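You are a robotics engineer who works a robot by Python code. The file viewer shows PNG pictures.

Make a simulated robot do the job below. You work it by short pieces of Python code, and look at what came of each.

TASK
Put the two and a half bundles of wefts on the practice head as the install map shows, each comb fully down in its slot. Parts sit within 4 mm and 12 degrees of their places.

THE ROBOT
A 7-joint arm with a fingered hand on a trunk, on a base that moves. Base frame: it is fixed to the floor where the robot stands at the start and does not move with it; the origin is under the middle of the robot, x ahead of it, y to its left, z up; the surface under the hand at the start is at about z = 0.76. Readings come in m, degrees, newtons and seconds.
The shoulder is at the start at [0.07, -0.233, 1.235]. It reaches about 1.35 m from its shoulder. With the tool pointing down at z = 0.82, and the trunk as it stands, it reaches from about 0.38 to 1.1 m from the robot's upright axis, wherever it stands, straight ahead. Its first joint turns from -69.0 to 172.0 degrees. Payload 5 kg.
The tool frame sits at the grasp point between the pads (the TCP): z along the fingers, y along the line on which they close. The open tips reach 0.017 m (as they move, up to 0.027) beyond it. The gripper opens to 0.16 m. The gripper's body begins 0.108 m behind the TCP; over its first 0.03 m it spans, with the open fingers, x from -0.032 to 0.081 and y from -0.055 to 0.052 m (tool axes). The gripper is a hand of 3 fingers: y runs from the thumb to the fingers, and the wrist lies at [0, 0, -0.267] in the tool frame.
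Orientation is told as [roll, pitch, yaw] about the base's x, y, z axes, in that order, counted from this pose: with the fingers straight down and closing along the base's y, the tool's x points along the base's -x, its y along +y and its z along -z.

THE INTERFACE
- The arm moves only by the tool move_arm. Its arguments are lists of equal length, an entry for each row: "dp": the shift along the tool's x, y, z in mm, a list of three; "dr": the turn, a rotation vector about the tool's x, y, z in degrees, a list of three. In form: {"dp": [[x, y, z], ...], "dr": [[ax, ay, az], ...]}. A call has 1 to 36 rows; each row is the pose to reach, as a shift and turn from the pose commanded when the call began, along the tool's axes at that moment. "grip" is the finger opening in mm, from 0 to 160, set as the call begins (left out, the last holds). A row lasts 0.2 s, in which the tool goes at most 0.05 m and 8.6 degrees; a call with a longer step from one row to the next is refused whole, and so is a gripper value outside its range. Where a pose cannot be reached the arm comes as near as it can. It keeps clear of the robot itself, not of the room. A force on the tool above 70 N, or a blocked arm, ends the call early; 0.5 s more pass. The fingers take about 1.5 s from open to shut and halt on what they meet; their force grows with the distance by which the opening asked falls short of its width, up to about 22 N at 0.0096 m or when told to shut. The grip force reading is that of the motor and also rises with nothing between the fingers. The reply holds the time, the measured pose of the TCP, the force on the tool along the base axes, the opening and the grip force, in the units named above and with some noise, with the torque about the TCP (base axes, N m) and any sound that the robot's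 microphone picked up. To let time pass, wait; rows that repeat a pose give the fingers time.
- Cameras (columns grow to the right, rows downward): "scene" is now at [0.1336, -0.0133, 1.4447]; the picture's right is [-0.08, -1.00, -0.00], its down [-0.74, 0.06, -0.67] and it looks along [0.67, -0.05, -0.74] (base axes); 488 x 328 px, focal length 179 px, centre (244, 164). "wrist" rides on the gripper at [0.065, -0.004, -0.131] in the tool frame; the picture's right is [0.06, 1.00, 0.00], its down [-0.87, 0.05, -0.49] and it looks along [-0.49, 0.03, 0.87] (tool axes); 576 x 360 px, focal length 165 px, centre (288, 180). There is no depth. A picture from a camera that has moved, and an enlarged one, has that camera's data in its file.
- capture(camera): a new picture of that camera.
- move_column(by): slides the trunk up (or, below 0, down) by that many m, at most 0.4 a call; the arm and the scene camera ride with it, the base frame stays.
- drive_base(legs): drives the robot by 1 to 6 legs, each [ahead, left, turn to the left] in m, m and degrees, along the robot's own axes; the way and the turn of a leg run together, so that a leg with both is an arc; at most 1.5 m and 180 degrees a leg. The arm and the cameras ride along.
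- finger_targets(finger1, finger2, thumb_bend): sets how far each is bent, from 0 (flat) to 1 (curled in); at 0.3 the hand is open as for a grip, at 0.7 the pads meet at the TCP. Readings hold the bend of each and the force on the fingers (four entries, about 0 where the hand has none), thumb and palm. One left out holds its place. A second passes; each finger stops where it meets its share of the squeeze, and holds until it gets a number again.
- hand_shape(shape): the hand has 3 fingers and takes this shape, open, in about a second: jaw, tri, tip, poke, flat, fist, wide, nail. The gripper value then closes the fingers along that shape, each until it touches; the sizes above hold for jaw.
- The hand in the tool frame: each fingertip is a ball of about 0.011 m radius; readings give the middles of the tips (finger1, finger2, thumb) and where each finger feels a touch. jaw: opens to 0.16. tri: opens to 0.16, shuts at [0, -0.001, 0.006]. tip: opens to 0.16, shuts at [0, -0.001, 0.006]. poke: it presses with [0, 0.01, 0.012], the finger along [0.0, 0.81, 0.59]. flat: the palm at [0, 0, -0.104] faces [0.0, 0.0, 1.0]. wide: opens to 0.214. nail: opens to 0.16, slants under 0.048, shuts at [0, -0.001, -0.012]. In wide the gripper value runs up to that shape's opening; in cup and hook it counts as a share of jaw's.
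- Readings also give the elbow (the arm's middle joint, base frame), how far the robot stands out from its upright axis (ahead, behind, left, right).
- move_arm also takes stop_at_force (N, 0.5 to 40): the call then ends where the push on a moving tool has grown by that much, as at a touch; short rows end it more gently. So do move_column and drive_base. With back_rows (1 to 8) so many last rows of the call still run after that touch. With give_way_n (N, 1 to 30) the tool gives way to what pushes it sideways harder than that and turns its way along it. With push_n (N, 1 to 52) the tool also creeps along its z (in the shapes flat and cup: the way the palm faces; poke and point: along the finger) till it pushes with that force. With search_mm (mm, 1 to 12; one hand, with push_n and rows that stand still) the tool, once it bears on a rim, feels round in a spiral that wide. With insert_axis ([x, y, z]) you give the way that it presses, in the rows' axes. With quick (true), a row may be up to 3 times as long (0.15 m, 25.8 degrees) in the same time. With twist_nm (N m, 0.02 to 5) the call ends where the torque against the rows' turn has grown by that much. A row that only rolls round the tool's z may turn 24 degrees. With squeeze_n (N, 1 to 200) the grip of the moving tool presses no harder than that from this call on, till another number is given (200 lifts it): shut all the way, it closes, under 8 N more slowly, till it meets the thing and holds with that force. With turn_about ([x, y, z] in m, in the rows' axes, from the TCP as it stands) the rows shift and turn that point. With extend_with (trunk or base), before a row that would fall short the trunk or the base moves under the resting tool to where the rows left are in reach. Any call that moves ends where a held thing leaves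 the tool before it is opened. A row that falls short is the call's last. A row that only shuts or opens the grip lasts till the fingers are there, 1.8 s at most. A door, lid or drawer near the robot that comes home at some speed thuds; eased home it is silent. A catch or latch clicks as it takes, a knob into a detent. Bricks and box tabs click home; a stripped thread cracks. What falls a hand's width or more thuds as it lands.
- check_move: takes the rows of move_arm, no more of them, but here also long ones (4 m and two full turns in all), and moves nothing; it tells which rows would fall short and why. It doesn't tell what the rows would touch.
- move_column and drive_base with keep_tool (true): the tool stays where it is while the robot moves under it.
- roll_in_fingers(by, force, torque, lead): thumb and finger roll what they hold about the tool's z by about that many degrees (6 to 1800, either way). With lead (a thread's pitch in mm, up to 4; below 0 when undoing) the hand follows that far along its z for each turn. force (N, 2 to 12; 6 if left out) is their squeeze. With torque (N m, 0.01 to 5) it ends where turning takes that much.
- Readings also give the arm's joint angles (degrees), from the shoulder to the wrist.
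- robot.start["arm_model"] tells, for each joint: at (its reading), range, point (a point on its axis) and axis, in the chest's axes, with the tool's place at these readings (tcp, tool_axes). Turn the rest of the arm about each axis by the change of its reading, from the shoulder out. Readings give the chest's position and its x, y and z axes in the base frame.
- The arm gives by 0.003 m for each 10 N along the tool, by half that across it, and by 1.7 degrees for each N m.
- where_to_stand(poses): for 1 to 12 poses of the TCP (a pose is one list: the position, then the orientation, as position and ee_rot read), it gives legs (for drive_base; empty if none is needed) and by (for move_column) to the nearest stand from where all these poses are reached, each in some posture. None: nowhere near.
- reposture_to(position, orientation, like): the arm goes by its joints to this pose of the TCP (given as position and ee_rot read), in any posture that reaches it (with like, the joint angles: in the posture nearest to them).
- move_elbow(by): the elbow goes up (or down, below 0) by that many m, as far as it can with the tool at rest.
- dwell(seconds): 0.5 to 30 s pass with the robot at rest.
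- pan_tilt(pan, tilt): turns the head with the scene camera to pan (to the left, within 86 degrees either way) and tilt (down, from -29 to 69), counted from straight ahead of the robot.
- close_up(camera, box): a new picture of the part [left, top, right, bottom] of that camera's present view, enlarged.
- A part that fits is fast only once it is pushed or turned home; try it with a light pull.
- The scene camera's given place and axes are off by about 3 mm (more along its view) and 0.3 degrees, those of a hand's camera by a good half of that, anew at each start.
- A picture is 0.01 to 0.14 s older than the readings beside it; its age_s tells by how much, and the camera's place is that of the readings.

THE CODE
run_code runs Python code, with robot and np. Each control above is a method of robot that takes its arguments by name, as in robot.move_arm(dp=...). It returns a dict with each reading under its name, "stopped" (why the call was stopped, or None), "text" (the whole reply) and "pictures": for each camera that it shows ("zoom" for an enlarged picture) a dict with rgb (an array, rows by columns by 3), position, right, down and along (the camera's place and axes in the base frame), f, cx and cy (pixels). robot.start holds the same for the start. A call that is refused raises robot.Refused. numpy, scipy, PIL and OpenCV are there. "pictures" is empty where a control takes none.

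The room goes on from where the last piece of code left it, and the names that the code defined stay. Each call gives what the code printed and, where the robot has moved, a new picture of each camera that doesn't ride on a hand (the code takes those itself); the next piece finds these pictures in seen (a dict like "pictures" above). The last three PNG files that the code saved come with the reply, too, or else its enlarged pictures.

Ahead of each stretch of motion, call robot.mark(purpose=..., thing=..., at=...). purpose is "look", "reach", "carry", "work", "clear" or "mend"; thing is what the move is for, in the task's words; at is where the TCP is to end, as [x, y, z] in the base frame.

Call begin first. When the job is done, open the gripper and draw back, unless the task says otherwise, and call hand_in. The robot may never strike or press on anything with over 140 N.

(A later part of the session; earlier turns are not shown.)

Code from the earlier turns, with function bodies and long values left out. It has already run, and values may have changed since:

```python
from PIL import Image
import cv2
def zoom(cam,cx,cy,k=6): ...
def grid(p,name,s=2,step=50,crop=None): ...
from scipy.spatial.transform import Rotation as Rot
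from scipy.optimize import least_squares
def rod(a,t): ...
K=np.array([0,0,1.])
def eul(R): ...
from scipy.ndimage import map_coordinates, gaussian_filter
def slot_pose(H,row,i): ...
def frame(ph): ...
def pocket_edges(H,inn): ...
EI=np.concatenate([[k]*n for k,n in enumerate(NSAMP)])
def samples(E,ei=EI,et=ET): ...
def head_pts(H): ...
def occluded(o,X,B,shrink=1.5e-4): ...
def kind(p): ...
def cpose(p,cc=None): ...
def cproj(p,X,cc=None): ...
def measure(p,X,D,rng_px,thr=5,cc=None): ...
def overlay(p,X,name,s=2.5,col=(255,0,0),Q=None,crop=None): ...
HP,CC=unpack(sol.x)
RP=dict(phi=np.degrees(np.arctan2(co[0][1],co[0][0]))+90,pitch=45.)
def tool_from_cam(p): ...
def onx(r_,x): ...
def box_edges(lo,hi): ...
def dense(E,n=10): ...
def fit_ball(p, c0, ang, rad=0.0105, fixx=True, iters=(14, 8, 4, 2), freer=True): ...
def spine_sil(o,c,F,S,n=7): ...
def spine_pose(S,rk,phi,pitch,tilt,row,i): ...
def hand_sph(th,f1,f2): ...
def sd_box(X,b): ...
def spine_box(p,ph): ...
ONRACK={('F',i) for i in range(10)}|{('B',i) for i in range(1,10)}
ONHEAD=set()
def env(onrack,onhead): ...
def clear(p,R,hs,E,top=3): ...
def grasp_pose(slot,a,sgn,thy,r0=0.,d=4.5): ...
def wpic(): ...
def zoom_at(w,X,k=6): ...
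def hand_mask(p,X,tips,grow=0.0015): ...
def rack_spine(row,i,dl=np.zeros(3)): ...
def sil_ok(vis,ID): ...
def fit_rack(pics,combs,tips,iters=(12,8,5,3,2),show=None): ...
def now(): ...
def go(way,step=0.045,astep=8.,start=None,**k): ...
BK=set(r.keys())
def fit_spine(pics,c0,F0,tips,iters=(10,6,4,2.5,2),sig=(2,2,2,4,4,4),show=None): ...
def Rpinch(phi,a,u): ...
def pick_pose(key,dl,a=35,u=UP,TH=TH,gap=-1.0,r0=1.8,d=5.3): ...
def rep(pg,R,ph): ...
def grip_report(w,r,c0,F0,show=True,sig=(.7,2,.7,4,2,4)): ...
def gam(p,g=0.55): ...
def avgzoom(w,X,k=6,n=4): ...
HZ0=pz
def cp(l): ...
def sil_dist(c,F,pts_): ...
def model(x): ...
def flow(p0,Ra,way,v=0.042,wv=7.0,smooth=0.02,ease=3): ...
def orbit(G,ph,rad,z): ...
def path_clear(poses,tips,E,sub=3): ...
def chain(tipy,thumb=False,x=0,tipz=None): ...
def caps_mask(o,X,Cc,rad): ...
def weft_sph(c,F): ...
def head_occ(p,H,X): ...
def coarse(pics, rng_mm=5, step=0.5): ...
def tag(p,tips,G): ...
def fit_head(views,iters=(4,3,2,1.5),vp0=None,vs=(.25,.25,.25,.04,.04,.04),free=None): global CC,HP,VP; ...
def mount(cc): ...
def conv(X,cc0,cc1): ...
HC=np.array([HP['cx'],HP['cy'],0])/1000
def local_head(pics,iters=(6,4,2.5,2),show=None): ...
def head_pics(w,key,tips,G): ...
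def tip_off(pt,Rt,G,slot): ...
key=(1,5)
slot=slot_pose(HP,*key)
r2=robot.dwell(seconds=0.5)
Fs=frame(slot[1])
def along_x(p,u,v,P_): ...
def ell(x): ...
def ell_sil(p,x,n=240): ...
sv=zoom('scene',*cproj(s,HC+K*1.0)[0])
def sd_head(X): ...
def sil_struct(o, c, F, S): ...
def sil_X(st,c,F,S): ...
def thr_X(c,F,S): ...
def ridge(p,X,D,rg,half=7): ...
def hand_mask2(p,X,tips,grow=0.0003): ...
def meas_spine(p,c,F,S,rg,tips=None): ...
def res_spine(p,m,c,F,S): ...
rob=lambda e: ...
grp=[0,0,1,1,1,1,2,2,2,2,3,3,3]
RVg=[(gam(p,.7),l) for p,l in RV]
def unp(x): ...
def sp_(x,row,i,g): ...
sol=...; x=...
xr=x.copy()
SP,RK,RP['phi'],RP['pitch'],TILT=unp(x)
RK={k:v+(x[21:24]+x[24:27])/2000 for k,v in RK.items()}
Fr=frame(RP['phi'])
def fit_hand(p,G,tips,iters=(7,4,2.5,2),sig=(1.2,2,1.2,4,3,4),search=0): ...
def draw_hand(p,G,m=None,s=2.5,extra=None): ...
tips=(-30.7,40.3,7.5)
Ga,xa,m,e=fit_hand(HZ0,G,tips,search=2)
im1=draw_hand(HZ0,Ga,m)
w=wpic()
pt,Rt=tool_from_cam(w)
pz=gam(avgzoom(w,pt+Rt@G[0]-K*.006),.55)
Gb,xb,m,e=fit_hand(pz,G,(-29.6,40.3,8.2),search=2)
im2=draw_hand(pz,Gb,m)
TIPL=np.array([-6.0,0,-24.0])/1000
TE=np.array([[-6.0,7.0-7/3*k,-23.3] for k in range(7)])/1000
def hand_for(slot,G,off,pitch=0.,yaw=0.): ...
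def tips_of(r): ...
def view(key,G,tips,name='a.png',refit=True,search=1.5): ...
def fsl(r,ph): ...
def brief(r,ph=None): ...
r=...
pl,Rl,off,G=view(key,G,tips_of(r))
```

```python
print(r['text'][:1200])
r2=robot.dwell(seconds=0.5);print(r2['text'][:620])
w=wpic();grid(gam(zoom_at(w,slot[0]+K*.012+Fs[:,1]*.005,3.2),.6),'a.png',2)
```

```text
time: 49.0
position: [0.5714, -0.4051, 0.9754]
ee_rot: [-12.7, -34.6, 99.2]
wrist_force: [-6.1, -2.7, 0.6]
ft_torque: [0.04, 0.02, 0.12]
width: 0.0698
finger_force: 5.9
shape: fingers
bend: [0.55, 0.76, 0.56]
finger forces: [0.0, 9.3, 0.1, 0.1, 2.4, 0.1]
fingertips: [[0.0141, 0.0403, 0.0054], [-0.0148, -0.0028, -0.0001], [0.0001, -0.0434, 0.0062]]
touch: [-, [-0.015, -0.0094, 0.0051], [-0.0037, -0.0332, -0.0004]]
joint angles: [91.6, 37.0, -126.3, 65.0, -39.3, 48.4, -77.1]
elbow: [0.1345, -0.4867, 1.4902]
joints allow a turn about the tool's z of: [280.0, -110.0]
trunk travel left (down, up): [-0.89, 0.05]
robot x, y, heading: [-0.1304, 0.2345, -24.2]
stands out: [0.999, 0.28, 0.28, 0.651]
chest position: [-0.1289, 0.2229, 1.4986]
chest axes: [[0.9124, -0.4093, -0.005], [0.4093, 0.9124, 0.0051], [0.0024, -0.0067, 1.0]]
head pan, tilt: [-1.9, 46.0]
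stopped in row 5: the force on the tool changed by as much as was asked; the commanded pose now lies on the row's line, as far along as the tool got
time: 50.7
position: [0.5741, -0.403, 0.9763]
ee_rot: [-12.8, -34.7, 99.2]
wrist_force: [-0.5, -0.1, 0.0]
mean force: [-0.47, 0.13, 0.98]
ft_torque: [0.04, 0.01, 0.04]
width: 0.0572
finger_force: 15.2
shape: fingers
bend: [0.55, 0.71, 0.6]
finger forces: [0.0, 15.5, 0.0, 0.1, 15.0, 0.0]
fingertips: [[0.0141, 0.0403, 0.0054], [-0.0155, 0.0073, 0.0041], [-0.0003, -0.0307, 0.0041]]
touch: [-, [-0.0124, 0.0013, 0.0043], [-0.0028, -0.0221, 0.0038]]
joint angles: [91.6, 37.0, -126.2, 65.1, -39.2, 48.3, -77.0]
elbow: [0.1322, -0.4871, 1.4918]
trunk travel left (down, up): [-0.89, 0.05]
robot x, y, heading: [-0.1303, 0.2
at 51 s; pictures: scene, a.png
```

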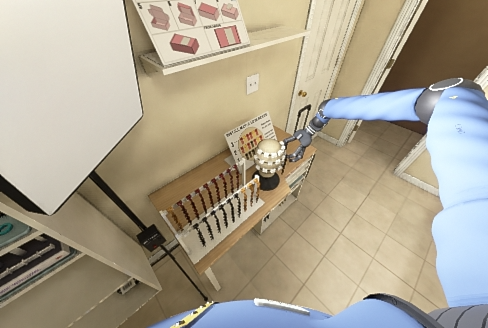

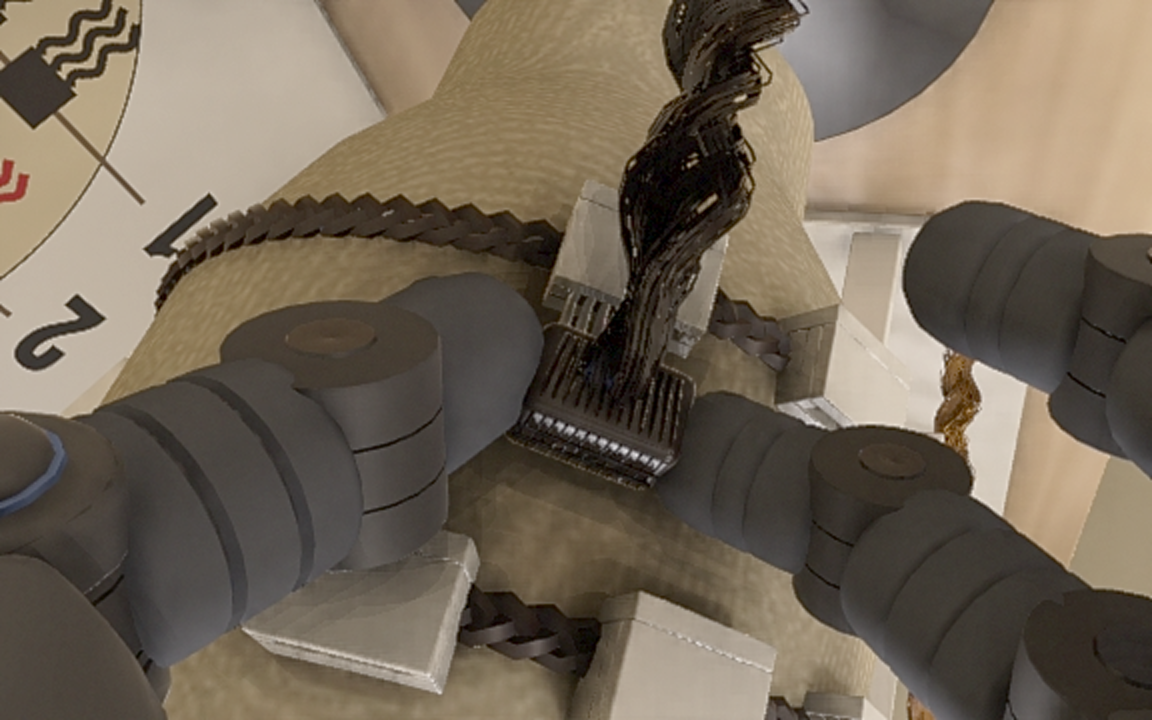

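```python
pl,Rl,off,G=view(key,Gb,tips_of(r2),search=3)
pl,Rl,off,G=view(key,G,tips_of(r2),search=0)
print(G[0]*1000)
```

```text
hand shift [ 0.2 -0.1  0.3 -0.   1.  -2.6] 0.25
 tip [-0.31  1.25 -3.2 ] rot [-0.9  4.5 -4.1] v [ 0.16 -1.26 -0.03] 301
 hand shift [ 0.3 -0.   0.1  0.4  0.1 -0.9] 0.24
 tip [-0.08  1.46 -3.07] rot [-0.6  4.6 -4.9] v [ 0.17 -1.26 -0.  ] 298
[ -7.7677 -11.7607   3.5098]
at 51 s; pictures: a.png
```

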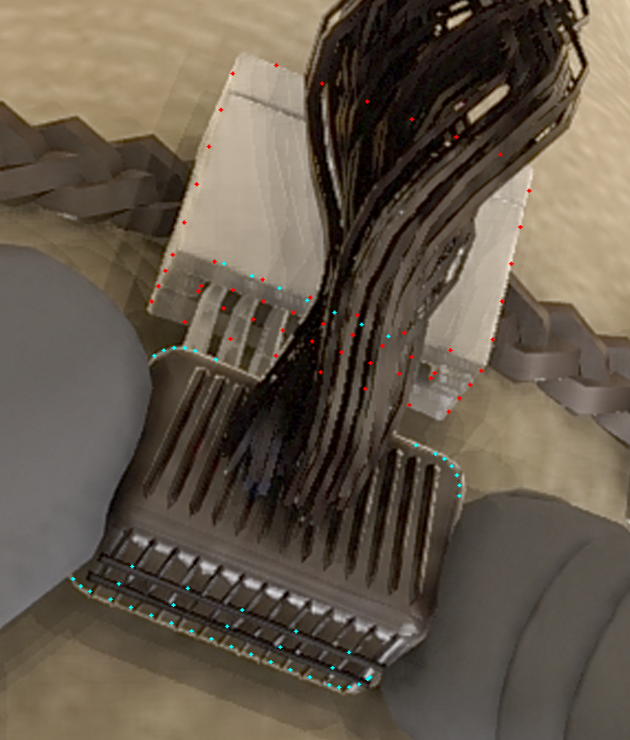

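```python
robot.mark(purpose='carry',thing='black weft into row 1, slot 6',at=hand_for(slot,G,(0,0,-15.5))[0].round(4).tolist())
r=go([hand_for(slot,G,(0,0.6,-8),4,-3.5),hand_for(slot,G,(0,0.3,-13),3,-3)],start=(pl,Rl),step=.0025);brief(r,slot[1])
pl,Rl,off,G=view(key,G,tips_of(r))
```

```text
ok 51.8 F [0.7 1.4 6.1] ff 0.0 14.8 16.5 bend [0.55, 0.71, 0.6] q [  92   36 -128   65  -39   48  -79] [] 
 hand shift [-0.2 -0.   0.4  2.   2.3 -2.1] 0.22
 tip [-0.41  1.05 -9.09] rot [ 2.3  5.6 -5.1] v [-0.88 -0.61  0.51] 263
at 53 s; pictures: scene, a.png
```

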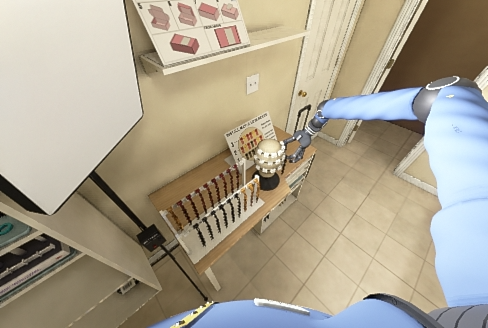

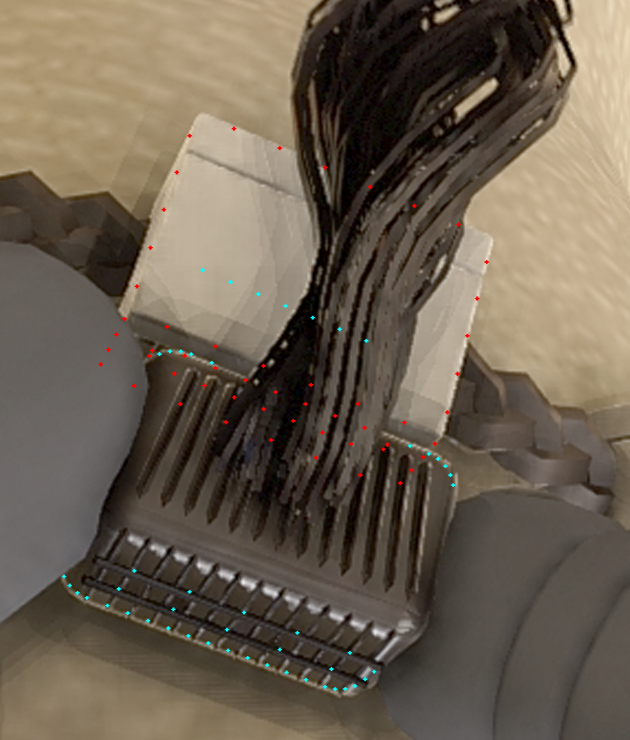

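```python
r=go([hand_for(slot,G,(-0.2,0.4,off[2]),2.0,-2.0)],start=(pl,Rl),astep=1.5);brief(r,slot[1]);print(r.get('touch'),r['text'][-200:])
pl,Rl,off,G=view(key,G,tips_of(r))
print(clear(pl,Rl,hand_sph(*tips_of(r)),env(ONRACK,ONHEAD),4))
```

```text
stop 54.2 F [ 1.4  2.6 -1.9] ff 0.0 10.5 14.4 bend [0.55, 0.74, 0.58] q [  92   34 -127   63  -46   47  -83] [] stopped in row 4: the held thing left the tool; the commanded pose is now the measured one
[None, [-0.0118, -0.0061, 0.0018], [-0.0047, -0.0327, 0.0098]] : [[0.9127, -0.4085, -0.0058], [0.4085, 0.9127, 0.0045], [0.0035, -0.0065, 1.0]]
head pan, tilt: [-1.9, 46.0]
stopped in row 4: the held thing left the tool; the commanded pose is now the measured one
 hand shift [-0.4  1.1  0.8  2.   1.1  2.2] 0.55
 tip [  1.5    1.28 -11.39] rot [ 2.3  2.9 -0.7] v [ 1.08 -0.39  1.48] 209
[(-0.2, 'thumb', 'head'), (0.9, 'f2', 'head'), (3.3, 'f2', 'pocket1.5'), (4.1, 'thumb', 'pocket1.5')]
at 55 s; pictures: scene, a.png
```

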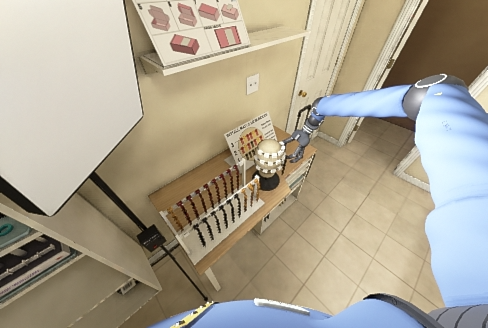

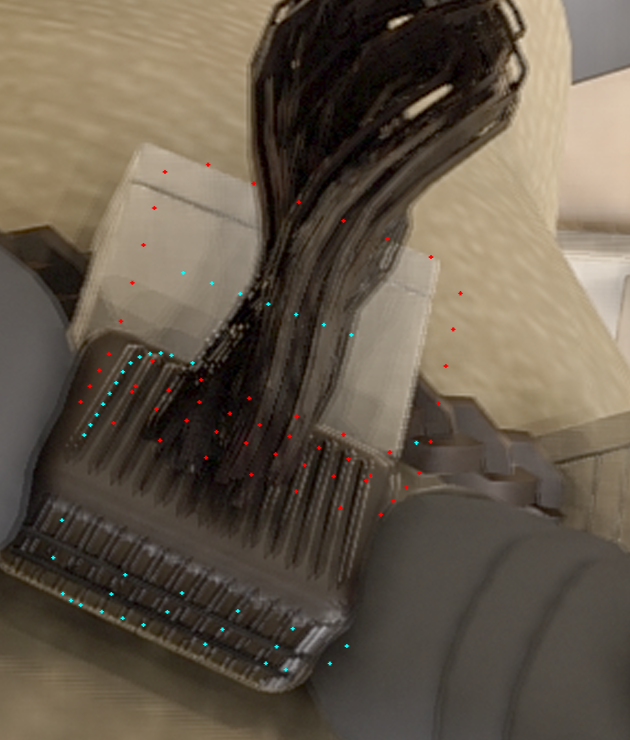

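```python
r2=robot.dwell(seconds=0.5);brief(r2,slot[1]);print(r2['fingertips'],r2.get('touch'))
pl,Rl,off,G=view(key,Gb,tips_of(r2),None,search=6)
pl,Rl,off,G=view(key,G,tips_of(r2),search=0)
print(clear(pl,Rl,hand_sph(*tips_of(r2)),env(ONRACK,ONHEAD),4))
```

```text
ok 55.4 F [-0.7  6.9 -3. ] ff 0.0 12.2 20.3 bend [0.55, 0.73, 0.59] q [  92   34 -127   63  -46   47  -83] [] 
[[0.0141, 0.0403, 0.0054], [-0.0153, 0.0033, 0.0031], [-0.0002, -0.035, 0.0051]] [None, [-0.0125, -0.0044, 0.0031], [-0.005, -0.0299, 0.0093]]
 hand shift [-1.6  3.6  1.4 -2.7  5.1 -0.5] 0.64
 tip [ -0.43   0.28 -11.6 ] rot [-5.   3.5  2.2] v [ 1.02 -0.36  1.48] 214
 hand shift [ 0.9  0.2  0.5 -1.2  4.6 -1. ] 0.27
 tip [ -1.42   0.14 -10.42] rot [-6.3  8.1  1.1] v [ 0.95 -0.32  1.49] 214
[(0.2, 'thumb', 'head'), (2.3, 'f2', 'head'), (2.4, 'thumb', 'pocket1.5'), (4.0, 'f2', 'pocket1.5')]
at 55 s; pictures: scene, a.png
```

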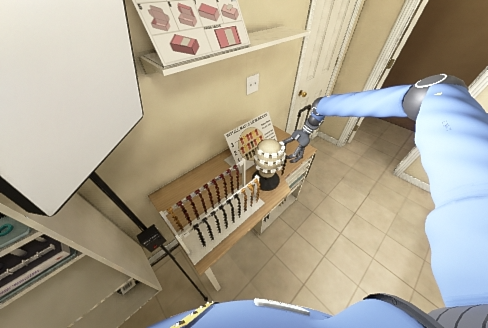

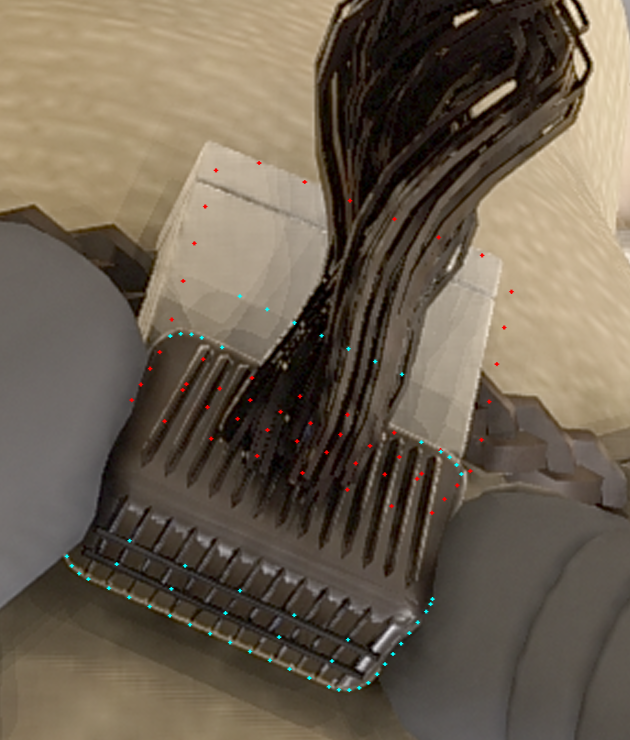

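```python
def head_scene(show=None,dof=(3,3,1,3,1,1)):
    s=robot.capture(camera='scene')['pictures']['scene'];p=zoom('scene',*cproj(s,HC+K*1.01)[0]);X,D=head_pts(HP);vi=~head_occ(p,HP,X);X,D=X[vi],D[vi];x=np.zeros(6);O=HC+K*.76
    T=lambda x,X:(X-O)@Rot.from_rotvec([x[4],x[5],x[3]],degrees=True).as_matrix().T+O+x[:3]/1000
    for rg in (4,3,2,1.5):
        ok,Q,n=measure(p,T(x,X),D,rg)
        sol=least_squares(lambda x:np.r_[rob(((cproj(p,T(x,X[ok]))-Q[ok])*n[ok]).sum(1)/.5),x/np.array(dof)],x);x=sol.x
    if show: overlay(p,T(x,X),show,2)
    return x.round(2),ok.sum(),np.median(np.abs(sol.fun)).round(2)
print(head_scene('a.png',dof=(3,3,1,3,.001,.001)))
w=wpic();pics=head_pics(w,key,tips_of(r2),G);print(coarse(pics,5));print(r2['position'],r2['ee_rot'],tool_from_cam(w)[0],eul(tool_from_cam(w)[1]))
```

```text
(array([ 1.05, -0.38, -0.01,  0.82, -0.  ,  0.  ]), np.int64(854), np.float64(0.3))
(np.float64(866.296200372513), np.float64(1.0), np.float64(-1.0))
[0.5719, -0.4048, 0.9678] [-9.1, -30.7, 101.5] [ 0.5731 -0.4062  0.9673] [ -9.0227 -30.7253 101.4868]
at 55 s; pictures: a.png
```

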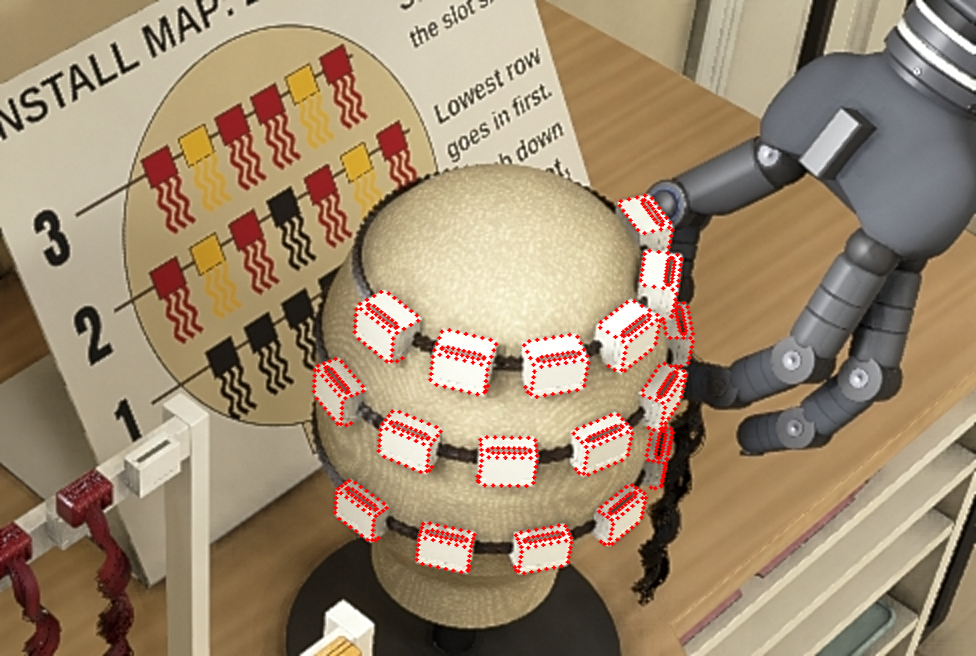

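```python
def fit_place(pics,spic=None,iters=(10,7,4,2.5,2),sig=(1.5,1.5,1.5),x=None):
    # head's slide and turn, with small errors of each camera's pose
    X,D=head_pts(HP);O=np.array([HP['cx'],HP['cy'],0])/1000;x=np.zeros(15) if x is None else x
    T=lambda x,X:(X-O)@rod(K,np.radians(x[2])).T+O+np.r_[x[:2],0]/1000
    al=[(p,3) for p in pics]+([(spic,9)] if spic is not None else []);vis=[~head_occ(p,HP,X) for p,_ in al]
    for rg in iters:
        M=[]
        for (p,j),vi in zip(al,vis):
            ok,Q,n=measure(p,T(x,X[vi]),D[vi],rg if j==3 else max(1.5,rg/3),thr=6,cc=CC[kind(p)]+x[j:j+6]);M.append((X[vi][ok],Q[ok],n[ok]))
        def f(x):
            e=np.concatenate([((cproj(p,T(x,Xo),CC[kind(p)]+x[j:j+6])-Q)*n).sum(1)/(max(.6,rg/3) if j==3 else .7) for (p,j),(Xo,Q,n) in zip(al,M) if len(Xo)])
            return np.r_[rob(e)*.7,x[:3]/np.array(sig),x[3:9]/[.5,.5,.5,.06,.06,.06],x[9:]/[.3,.3,.3,.03,.03,.03]]
        sol=least_squares(f,x);x=sol.x
    return x,np.median(np.abs(sol.fun))
def scene_pic(): s=robot.capture(camera='scene')['pictures']['scene'];return zoom('scene',*cproj(s,HC+K*1.01)[0])
print('before',fit_place([],sv)[0][:3].round(2))
xh,e=fit_place(pics,scene_pic(),x=np.r_[1,-.4,.8,np.zeros(12)]);print(xh.round(2),e)
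HP0=dict(HP)
def apply_place(xh):
    global HC
    HP['cx']+=xh[0];HP['cy']+=xh[1];HP['phi']+=xh[2];HC=np.array([HP['cx'],HP['cy'],0])/1000
apply_place(xh);slot=slot_pose(HP,*key)
pl,Rl,off,G=view(key,G,tips_of(r2),search=0)
```

```text
before [ 0.43 -0.14  0.  ]
[ 0.92 -0.96  0.81  0.09 -0.98  1.1  -0.    0.01  0.04  0.15 -0.01 -0.    0.01  0.02  0.  ] 0.18366840043314847
 hand shift [ 0.3  0.2  0.2 -0.8  0.4  1.1] 0.22
 tip [ -1.81  -1.43 -10.25] rot [-7.   8.7  1.4] v [ 0.16 -0.99  1.11] 238
at 55 s; pictures: a.png
```

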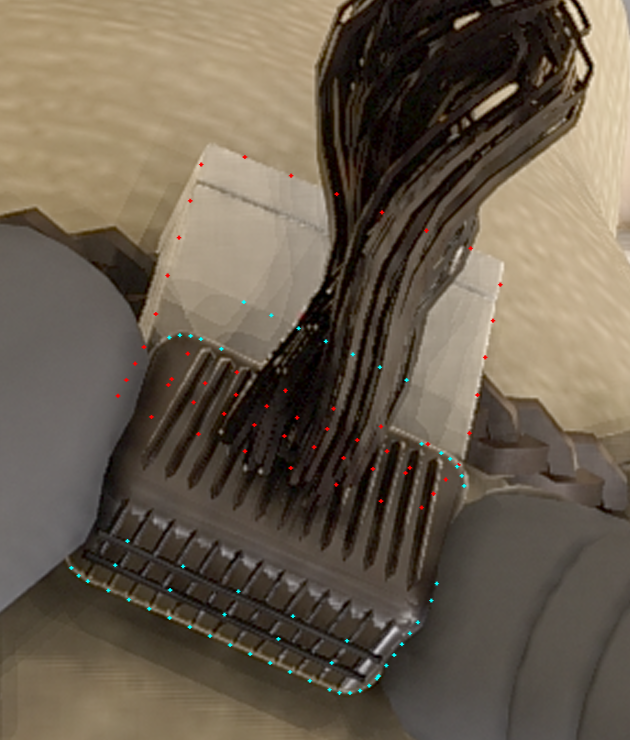

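```python
robot.mark(purpose='mend',thing='black weft in row 1, slot 6',at=pl.round(4).tolist())
r=robot.finger_targets(finger2=0.70,thumb_bend=0.555);brief(r,slot[1]);print(r['fingertips'],r.get('touch'))
def seat(key,tips,name='a.png',z0=(0,),k=5):
    slot=slot_pose(HP,*key);w=wpic();pt,Rt=tool_from_cam(w);Fs=frame(slot[1]);Fc=Fs@rod(np.array([0,1.,0]),np.radians(TILT))
    G0=(Rt.T@(slot[0]+Fs@np.array([6.8,0,8.6+z0[0]])/1000-pt),Rt.T@Fc)
    pl,Rl,v,n=local_head(head_pics(w,key,tips,G0),iters=(8,6,4,2.5,2))
    G0=(Rl.T@(slot[0]+Fs@np.array([6.8,0,8.6+z0[0]])/1000-pl),Rl.T@Fc)
    pz=gam(avgzoom(w,pt+Rt@G0[0]-K*.006,k,n=2),.55);G1,x,m,e=fit_hand(pz,G0,tips,sig=(.5,1.2,3,2.5,1.5,2),search=4)
    c=(pl+Rl@G1[0]-slot[0])@Fs*1000;print(' spine centre',c.round(2),'rot',Rot.from_matrix(Fs.T@Rl@G1[1]).as_rotvec(degrees=True).round(1),'v',v[:3].round(2),n,round(e,2))
    if name:
        x,_=samples(pocket_edges(HP,HP['in%d'%key[0]]));X=x[:EI.tolist().index(11)]@Fs.T+slot[0]
        im=draw_hand(pz,G1,m,2.0,(X-pl)@Rl@Rt.T+pt);Image.fromarray(im[60:660,270:900]).save(name)
    return pl,Rl,c,G1
pl,Rl,c,G1=seat(key,tips_of(r),z0=(2,))
```

```text
ok 57.1 F [ 0.2  0.8 -0.4] ff 0.1 0.0 0.0 bend [0.55, 0.7, 0.55] q [  92   34 -128   63  -46   48  -83] [] 
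[[0.0141, 0.0403, 0.0054], [-0.0149, 0.011, 0.0079], [0.0, -0.042, 0.0047]] None
 spine centre [ 6.53  0.24 10.7 ] rot [-0.4  4.1 -0.1] v [-0.01 -1.12  0.34] 240 0.2
at 57 s; pictures: scene, a.png
```

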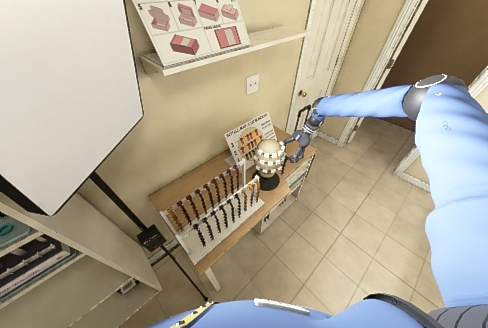

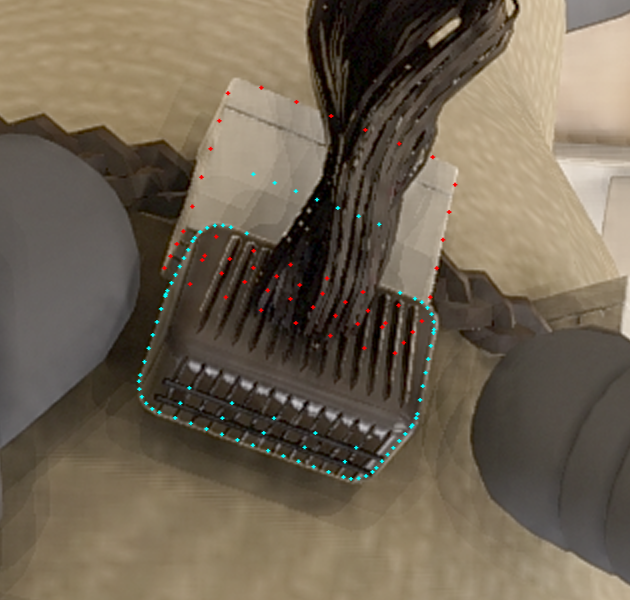

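```python
xs,ds=samples(pocket_edges(HP,6.7));k11=np.isin(EI,[4,6,7,8,9,10,11,12,5]);xs,ds=xs[k11],ds[k11]
def pk_pts(x,row,i,g,d): c,F=sp_(x,row,i,g);Fq=frame(x[12]);return c+Fq@(-np.array(d))/1000+xs@Fq.T,ds@Fq.T,c,F,Fq
d=np.array([6.8,0,8.8]);use=[(0,[('F',0),('F',1)]),(1,[('B',1),('B',2)]),(6,[('F',0),('F',1),('F',2)]),(7,[('F',4),('F',5)]),(10,[('F',8),('F',9)]),(11,[('F',6),('F',7)])]
for rg in (7,5,3,2):
    M=[]
    for j,l in use:
        p=RVg[j][0];o,_=cpose(p)
        for row,i in l:
            X,D,c,F,Fq=pk_pts(xr,row,i,grp[j],d);ok,Q,n=measure(p,X,D,rg,thr=4);h=np.array([SP['t'],SP['w'],SP['h']])/2000
            ok&=~occluded(o,X,[(c,F,-h,h),(c-Fq@d/1000,Fq,np.array([-6.7,-12.47,-18.56])/1000,np.array([4.43,12.47,0])/1000),(c-Fq@d/1000,Fq,np.array([-16,-60,-22])/1000,np.array([-6,60,-5])/1000)])&~caps_mask(o,X,*weft_sph(c,F));M.append((p,row,i,grp[j],ok,Q[ok],n[ok]))
    sol=least_squares(lambda d:np.concatenate([((cproj(p,pk_pts(xr,row,i,g,d)[0][ok])-Q)*n).sum(1) for p,row,i,g,ok,Q,n in M if ok.any()]),d,loss='cauchy');d=sol.x
print(d,len(sol.fun),np.median(np.abs(sol.fun)))
p=RVg[10][0];im=overlay(p,np.vstack([pk_pts(xr,row,i,g,d)[0][ok] for pp,row,i,g,ok,Q,n in M if pp is p]),None,2.)
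p=RVg[6][0];im2=overlay(p,np.vstack([pk_pts(xr,row,i,g,d)[0][ok] for pp,row,i,g,ok,Q,n in M if pp is p]),None,2.)
Image.fromarray(np.hstack([im[100:560,220:620],im2[60:520,130:800]])).save('a.png')
```

```text
[ 6.5    -0.0455  7.7331] 198 0.44584481369213413
at 57 s; pictures: a.png
```

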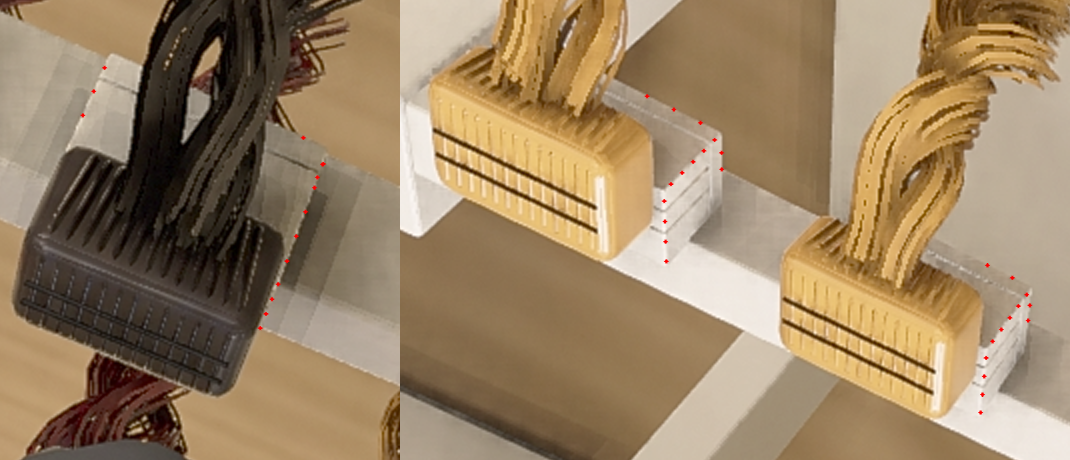

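```python
RK={k:v+Fr@np.array([-0.5,0,1.27])/1000 for k,v in RK.items()};SP.update(e=6.5,z=7.73)
def seat(key,tips,name='a.png',z0=(0,),k=5):
    slot=slot_pose(HP,*key);w=wpic();pt,Rt=tool_from_cam(w);Fs=frame(slot[1]);Fc=Fs@rod(np.array([0,1.,0]),np.radians(TILT));c0=slot[0]+Fs@np.array([6.5,0,7.7+z0[0]])/1000
    pl,Rl,v,n=local_head(head_pics(w,key,tips,(Rt.T@(c0-pt),Rt.T@Fc)),iters=(8,6,4,2.5,2))
    G0=(Rl.T@(c0-pl),Rl.T@Fc)
    pz=gam(avgzoom(w,pt+Rt@G0[0]-K*.006,k,n=2),.55);G1,x,m,e=fit_hand(pz,G0,tips,sig=(.5,1.2,3,2.5,1.5,2),search=4)
    c=(pl+Rl@G1[0]-slot[0])@Fs*1000;print(' spine centre',c.round(2),'rot',Rot.from_matrix(Fs.T@Rl@G1[1]).as_rotvec(degrees=True).round(1),'v',v[:3].round(2),n,round(e,2))
    if name:
        x,_=samples(pocket_edges(HP,HP['in%d'%key[0]]));X=x[:EI.tolist().index(11)]@Fs.T+slot[0]
        im=draw_hand(pz,G1,m,2.0,(X-pl)@Rl@Rt.T+pt);Image.fromarray(im[60:660,270:900]).save(name)
    return pl,Rl,c,G1
THG=np.array([0,-37,4.8])/1000;UP=np.array([-15,38.3,-2.8])
def pinch_pose(c,ph,a=35,r0=3.7,z0=0.8,lat=20.9,u=None,th=None):
    R=Rpinch(ph,a,UP if u is None else u);return c+frame(ph)@np.array([r0,lat,z0])/1000-R@(THG if th is None else th),R
Fs=frame(slot[1]);pg,R=pinch_pose(slot[0]+Fs@c/1000,slot[1])
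print((pg-pl)@Fs*1000,Rot.from_matrix(R@Rl.T).as_rotvec(degrees=True)@Fs,clear(pg,R,hand_sph(-37,40,1.3),env(ONRACK,ONHEAD),3))
r=go([(pg,R)],start=(pl,Rl),astep=3);brief(r,slot[1])
pl,Rl,c,G1=seat(key,tips_of(r),None,z0=(3,));pg,R=pinch_pose(slot[0]+Fs@c/1000,slot[1]);print('err',(pl-pg)@Fs*1000)
r=robot.finger_targets(finger2=0.85,thumb_bend=0.575);brief(r,slot[1]);print(r['fingertips'])
pl,Rl,c,G=seat(key,tips_of(r),z0=(3,))
```

```text
[ -5.5603  -0.6362 -12.0227] [ 6.7054  3.1905 -4.1767] [(-2.9, 'f2', 'pocket1.5'), (-2.8, 'thumb', 'pocket1.5'), (-1.6, 'thumb', 'head')]
ok 58.2 F [ 3.4  0.4 -0.8] ff 0.0 0.5 2.5 bend [0.55, 0.7, 0.56] q [  89   40 -121   69  -39   40  -80] [] 
 spine centre [ 7.08  0.3  10.99] rot [-0.1  3.4 -0.2] v [ 0.06 -0.99 -0.17] 153 0.18
err [-5.8943  0.6349 -9.4567]
ok 59.3 F [3.5 1.6 0.2] ff 0.1 4.2 8.7 bend [0.55, 0.73, 0.57] q [  89   40 -121   69  -39   39  -80] [] 
[[0.0141, 0.0403, 0.0054], [-0.0152, 0.0029, 0.0028], [-0.0001, -0.0374, 0.0037]]
 spine centre [ 7.21 -0.35 11.11] rot [ 1.5  3.3 -2.4] v [ 0.29 -1.33 -0.2 ] 144 0.21
at 59 s; pictures: scene, a.png
```

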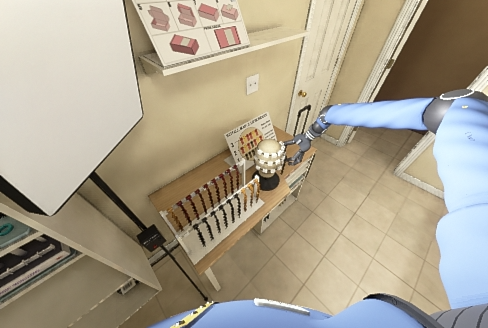

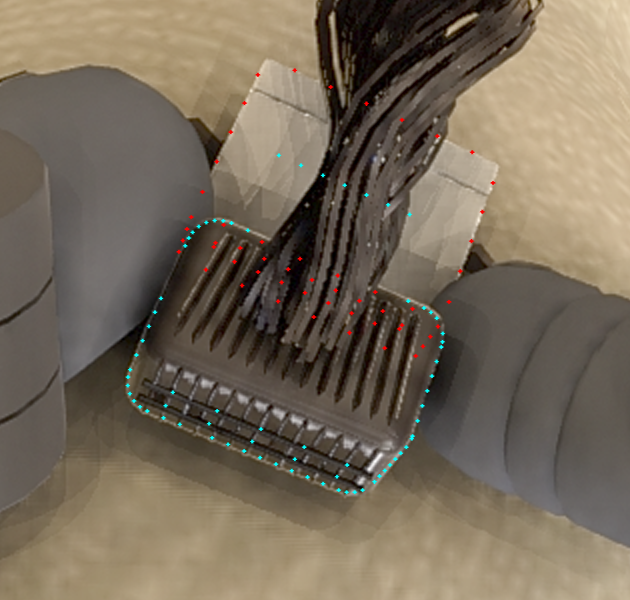

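```python
r=robot.finger_targets(finger2=0.70,thumb_bend=0.555);brief(r,slot[1])
pl,Rl,cs,G1=seat(key,tips_of(r),None,z0=(3,));pg,R=pinch_pose(slot[0]+Fs@cs/1000,slot[1])
cl=clear(pg,R,hand_sph(-37,40,1.3),env(ONRACK,ONHEAD),3);print((pg-pl)@Fs*1000,cl);assert cl[0][0]>0
CMP=np.array([.31,.31,.45])/1000
pcmd=pl-CMP*np.array(r['mean force'])
r=go([(pl+Fs@np.array([.005,0,.003]),R),(pg,R)],start=(pcmd,Rl),astep=3);brief(r,slot[1])
pl,Rl,cs,G1=seat(key,tips_of(r),'a.png',z0=(3,));pg,R=pinch_pose(slot[0]+Fs@cs/1000,slot[1]);print('err',(pl-pg)@Fs*1000)
```

```text
ok 60.6 F [2.8 1.3 0. ] ff 0.0 0.3 4.7 bend [0.55, 0.71, 0.57] q [  89   40 -121   69  -39   39  -80] [] 
 spine centre [ 7.25 -0.58 10.88] rot [ 2.8  3.1 -3.3] v [ 0.58 -1.37 -0.94] 156 0.17
[ 6.2542 -2.4074  9.0186] [(3.5, 'thumb', 'pocket1.5'), (3.6, 'thumb', 'head'), (4.0, 'f2', 'pocket1.5')]
stop 61.3 F [ 0.6  0.2 -0.3] ff 0.1 0.0 0.0 bend [0.55, 0.71, 0.53] q [  89   40 -121   69  -39   39  -80] [] stopped in row 2: the held thing left the tool; the commanded pose is now the measured one
 spine centre [ 7.13 -0.77 10.66] rot [ 3.2  3.2 -3.2] v [ 0.53 -1.33 -1.07] 164 0.24
err [-6.5507  3.1785 -8.0654]
at 62 s; pictures: scene, a.png
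```

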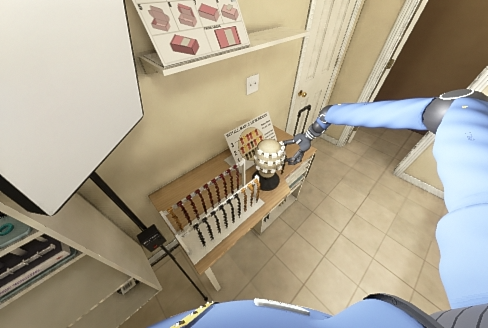

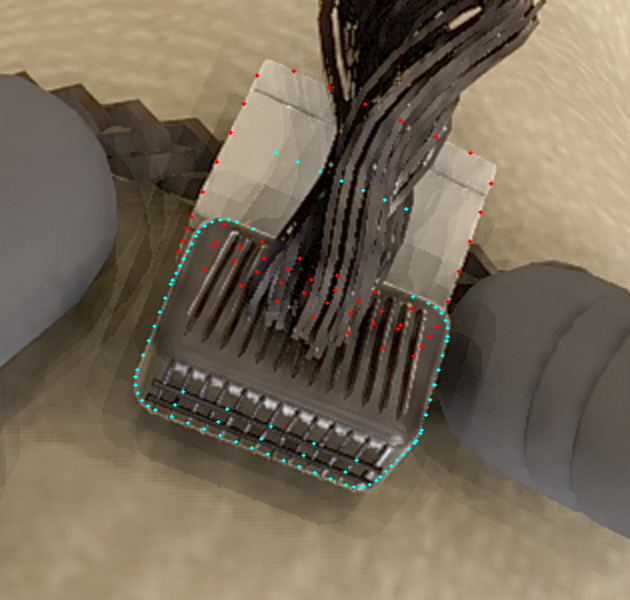

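```python
pg,R=pinch_pose(slot[0]+Fs@np.array([7.0,-0.3,10.7])/1000,slot[1])
r=go([(pl+Fs@np.array([.005,-.0005,.003]),R),(pg,R)],start=(pl,Rl),astep=3);brief(r,slot[1]);print(r['fingertips'])
pl,Rl,cs,G1=seat(key,tips_of(r),'a.png',z0=(3,));print('err',(pl-pg)@Fs*1000)
```

```text
ok 62.9 F [-0.4 -0.1 -0.3] ff 0.1 0.0 0.0 bend [0.55, 0.7, 0.55] q [  89   41 -121   69  -39   40  -81] [] 
[[0.0141, 0.0403, 0.0054], [-0.0146, 0.0096, 0.0056], [0.0004, -0.0428, 0.0047]]
 spine centre [ 6.9  -0.24 10.12] rot [ 2.5  3.1 -1.9] v [-0.53 -2.26  0.12] 200 0.26
err [ 0.4356  0.5473 -0.8218]
at 63 s; pictures: scene, a.png
```

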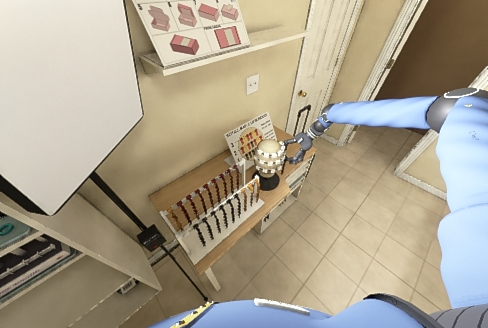

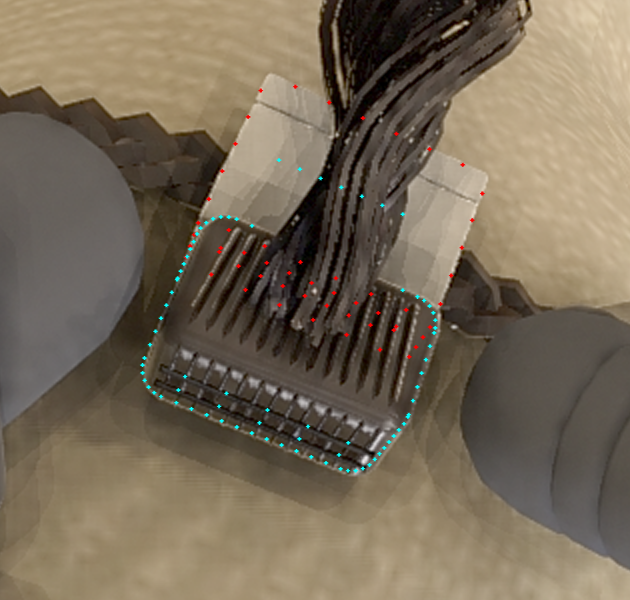

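```python
r=robot.finger_targets(finger2=0.85,thumb_bend=0.575);brief(r,slot[1]);print(r['fingertips'])
pl,Rl,cs,G=seat(key,tips_of(r),None,z0=(2.5,))
def balls(r,G): return [((np.array(r['fingertips'][i])-G[0])@G[1]*1000).round(1) for i in (2,1)]
print(balls(r,G))
f_=fsl(r,slot[1]);assert np.abs(f_).max()<5
robot.mark(purpose='work',thing='press black weft home in row 1, slot 6',at=(pl-K*.003).round(4).tolist())
d_=Fs@np.array([0,np.clip(f_[1]*.4,-1,1),-4])/1000
r=go([(pl+d_,Rl),(pl+d_,Rl),(pl+d_,Rl)],start=(pl,Rl),step=.0015);brief(r,slot[1]);print(r['text'][-120:])
pl,Rl,cs,G=seat(key,tips_of(r),z0=(1,))
```

```text
ok 64.1 F [-0.6 -1.1 -0.2] ff 0.0 9.3 9.0 bend [0.55, 0.75, 0.57] q [  89   41 -121   69  -39   40  -81] [] 
[[0.0141, 0.0403, 0.0054], [-0.0147, -0.0007, 0.0012], [-0.0004, -0.0392, 0.0047]]
 spine centre [6.75 1.12 9.56] rot [ 0.4  3.4 -0.1] v [-0.53 -2.37 -0.01] 199 0.81
[array([ 3.4, 22.5,  2.2]), array([  4.3, -18.7,   2.5])]
ok 65.6 F [-0.5 -2.7  1.8] ff 0.0 10.0 7.6 bend [0.55, 0.75, 0.56] q [  89   41 -121   69  -39   40  -81] [] 
6]
chest axes: [[0.9125, -0.409, -0.0049], [0.409, 0.9125, 0.0046], [0.0026, -0.0062, 1.0]]
head pan, tilt: [-1.9, 46.0]
 spine centre [6.63 2.17 9.53] rot [ 2.7  1.8 -0.6] v [-0.42 -2.6  -1.7 ] 188 0.66
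at 66 s; pictures: scene, a.png
```

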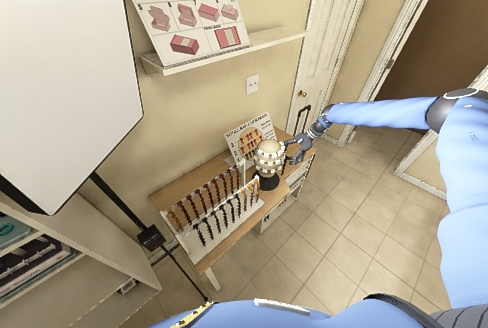

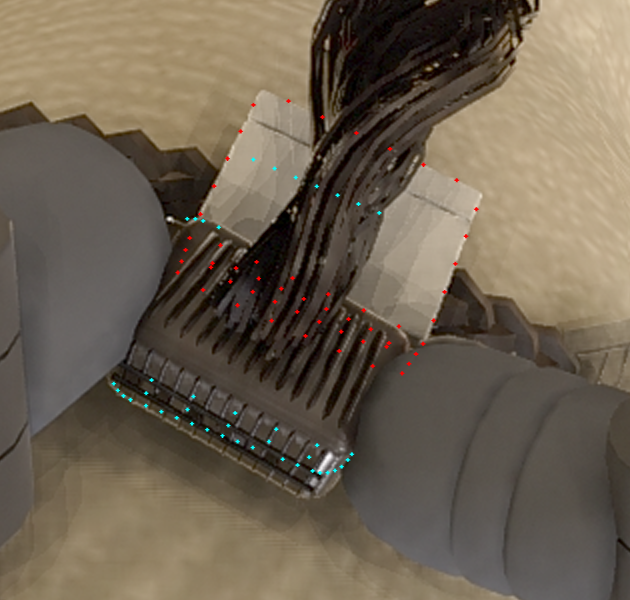

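```python
w=wpic();pics=head_pics(w,key,tips_of(r),G);sp=scene_pic()
print(fit_place([],sp,sig=(3,3,3))[0][:3].round(2));xh,e=fit_place(pics,sp,sig=(3,3,3));print(xh.round(2),e)
print(r['position'],tool_from_cam(w)[0])
pt,Rt=tool_from_cam(w);pz=gam(avgzoom(w,pt+Rt@G[0]-K*.006,6,n=2),.55)
best=None
for ro in (-4,-8,-12):
  for ya in (-4,0,4):
    G_=(G[0],G[1]@Rot.from_rotvec([ro,0,ya],degrees=True).as_matrix());G1,x,m,e=fit_hand(pz,G_,tips_of(r),sig=(1,2,2,4,3,4),search=3)
    sc=np.exp(-res_spine(pz,m,pt+Rt@G1[0],Rt@G1[1],SP)**2).sum()
    if best is None or sc>best[0]:best=(sc,G1,m,e)
sc,G1,m,e=best;print(sc,e,((pl+Rl@G1[0]-slot[0])@Fs*1000).round(2),Rot.from_matrix(Fs.T@Rl@G1[1]).as_rotvec(degrees=True).round(1),balls(r,G1))
Image.fromarray(draw_hand(pz,G1,m,2.2)[20:760,300:1000]).save('a.png')
```

```text
[0.41 0.46 0.02]
[-0.64  1.88  0.03  0.09 -1.96  0.02  0.05 -0.02 -0.01 -0.19  0.26 -0.16 -0.04 -0.02  0.  ] 0.19310208848375257
[0.5693, -0.4059, 0.9616] [ 0.5678 -0.4044  0.9627]
37.30931924335404 0.16146187643665155 [ 6.57  2.55 10.62] [-7.3  3.   1.1] [array([ 3.6, 19.8,  2.6]), array([  4.1, -21.2,  -2. ])]
at 66 s; pictures: a.png
```

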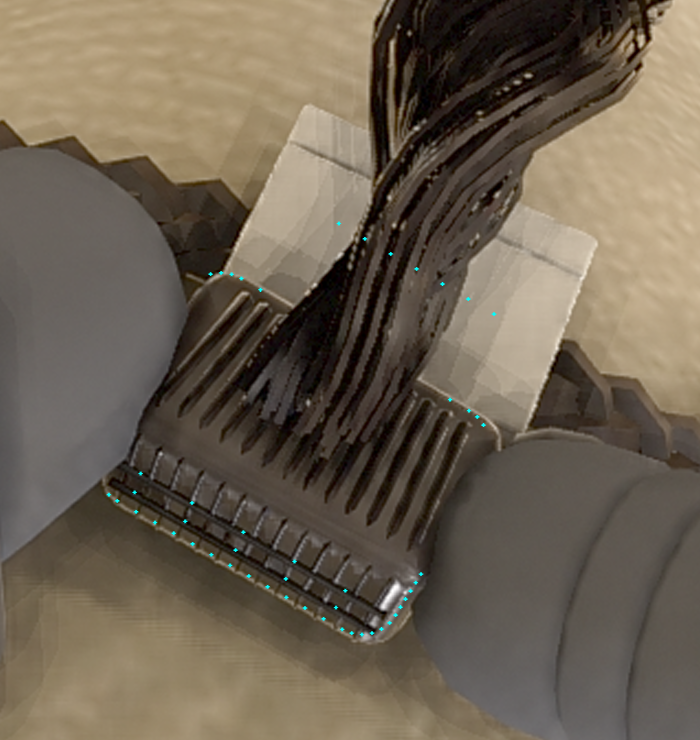

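```python
def local_head(pics,iters=(10,7,4,2.5,2),v0=None):
    X,D=head_pts(HP);v=np.zeros(6);cc0=CC['wrist'].copy()
    if v0 is not None: v[:3]=v0
    else: b=coarse(pics,3.5,.5);v[:2]=b[1:]
    CC['wrist']=cc0+v;vis=[~head_occ(p,HP,X) for p in pics];CC['wrist']=cc0
    for rg in iters:
        M=[]
        for p,vi in zip(pics,vis):
            ok,Q,n=measure(p,X[vi],D[vi],rg,thr=6,cc=cc0+v);M.append((X[vi][ok],Q[ok],n[ok]))
        def f(v):
            e=np.concatenate([((cproj(p,Xo,cc0+v)-Q)*n).sum(1) for p,(Xo,Q,n) in zip(pics,M) if len(Xo)])/max(.6,rg/3)
            return np.r_[rob(e)*.7,v/[1.5,1.5,1.5,.1,.1,.1]]
        sol=least_squares(f,v);v=sol.x
    o,Rc=cpose(pics[0],cc0+v);om,Rm_=mount(cc0);Rt=Rc@Rm_.T
    return o-Rt@om,Rt,v,(sum(len(m[0]) for m in M),round(float(np.median(np.abs(sol.fun))),2))
G=G1;pl,Rl,off,G=view(key,G,tips_of(r),None,refit=False)
tg=hand_for(slot,G,(0,0,off[2]),2.0,0)
r=go([tg],start=(pl-CMP*np.array(r['mean force']),Rl),astep=2.5);brief(r,slot[1])
pl,Rl,off,G=view(key,G,tips_of(r),None,search=3)
def press(Rl,n=5,rows=6,**k): return robot.move_arm(dp=[[0,0,0]]*rows,dr=[[0,0,0]]*rows,push_n=n,insert_axis=(Rl.T@-K).round(4).tolist(),**k)
r=press(Rl);brief(r,slot[1]);print(r['text'][-260:])
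pl,Rl,off,G=view(key,G,tips_of(r),search=3);print((pl+Rl@G[0]-slot[0])@Fs*1000)
```

```text
tip [ -0.82  -0.64 -13.12] rot [-7.3  3.1  1.1] v [-0.26 -3.02 -1.41] (187, 0.32)
ok 66.6 F [-0.3  0.1 -0.1] ff 0.0 9.7 9.8 bend [0.55, 0.75, 0.56] q [  88   45 -119   75  -34   32  -81] [] 
 hand shift [-0.1  0.5  0.2 -1.   1.2  0.2] 0.22
 tip [ -0.61   0.48 -14.33] rot [-1.6  3.2  0.2] v [ 0.71 -2.32 -0.97] (133, 0.36)
ok 68.1 F [-0.3 -0.1  3.7] ff 0.1 11.7 9.9 bend [0.55, 0.76, 0.56] q [  88   45 -119   75  -34   32  -81] [] 
: [-0.893, 0.047]
robot x, y, heading: [-0.1304, 0.2345, -24.1]
stands out: [0.976, 0.28, 0.28, 0.708]
chest position: [-0.13, 0.2222, 1.5017]
chest axes: [[0.9125, -0.409, -0.0045], [0.409, 0.9125, 0.0047], [0.0022, -0.0061, 1.0]]
head pan, tilt: [-1.9, 46.0]
 hand shift [-0.3  0.1  0.6 -0.5 -0.   0.3] 0.18
 tip [ -0.95   0.13 -15.31] rot [-1.9  3.3  0.5] v [ 0.4  -2.16 -0.38] (126, 0.31)
[6.4197 1.0045 8.285 ]
at 68 s; pictures: scene, a.png
```

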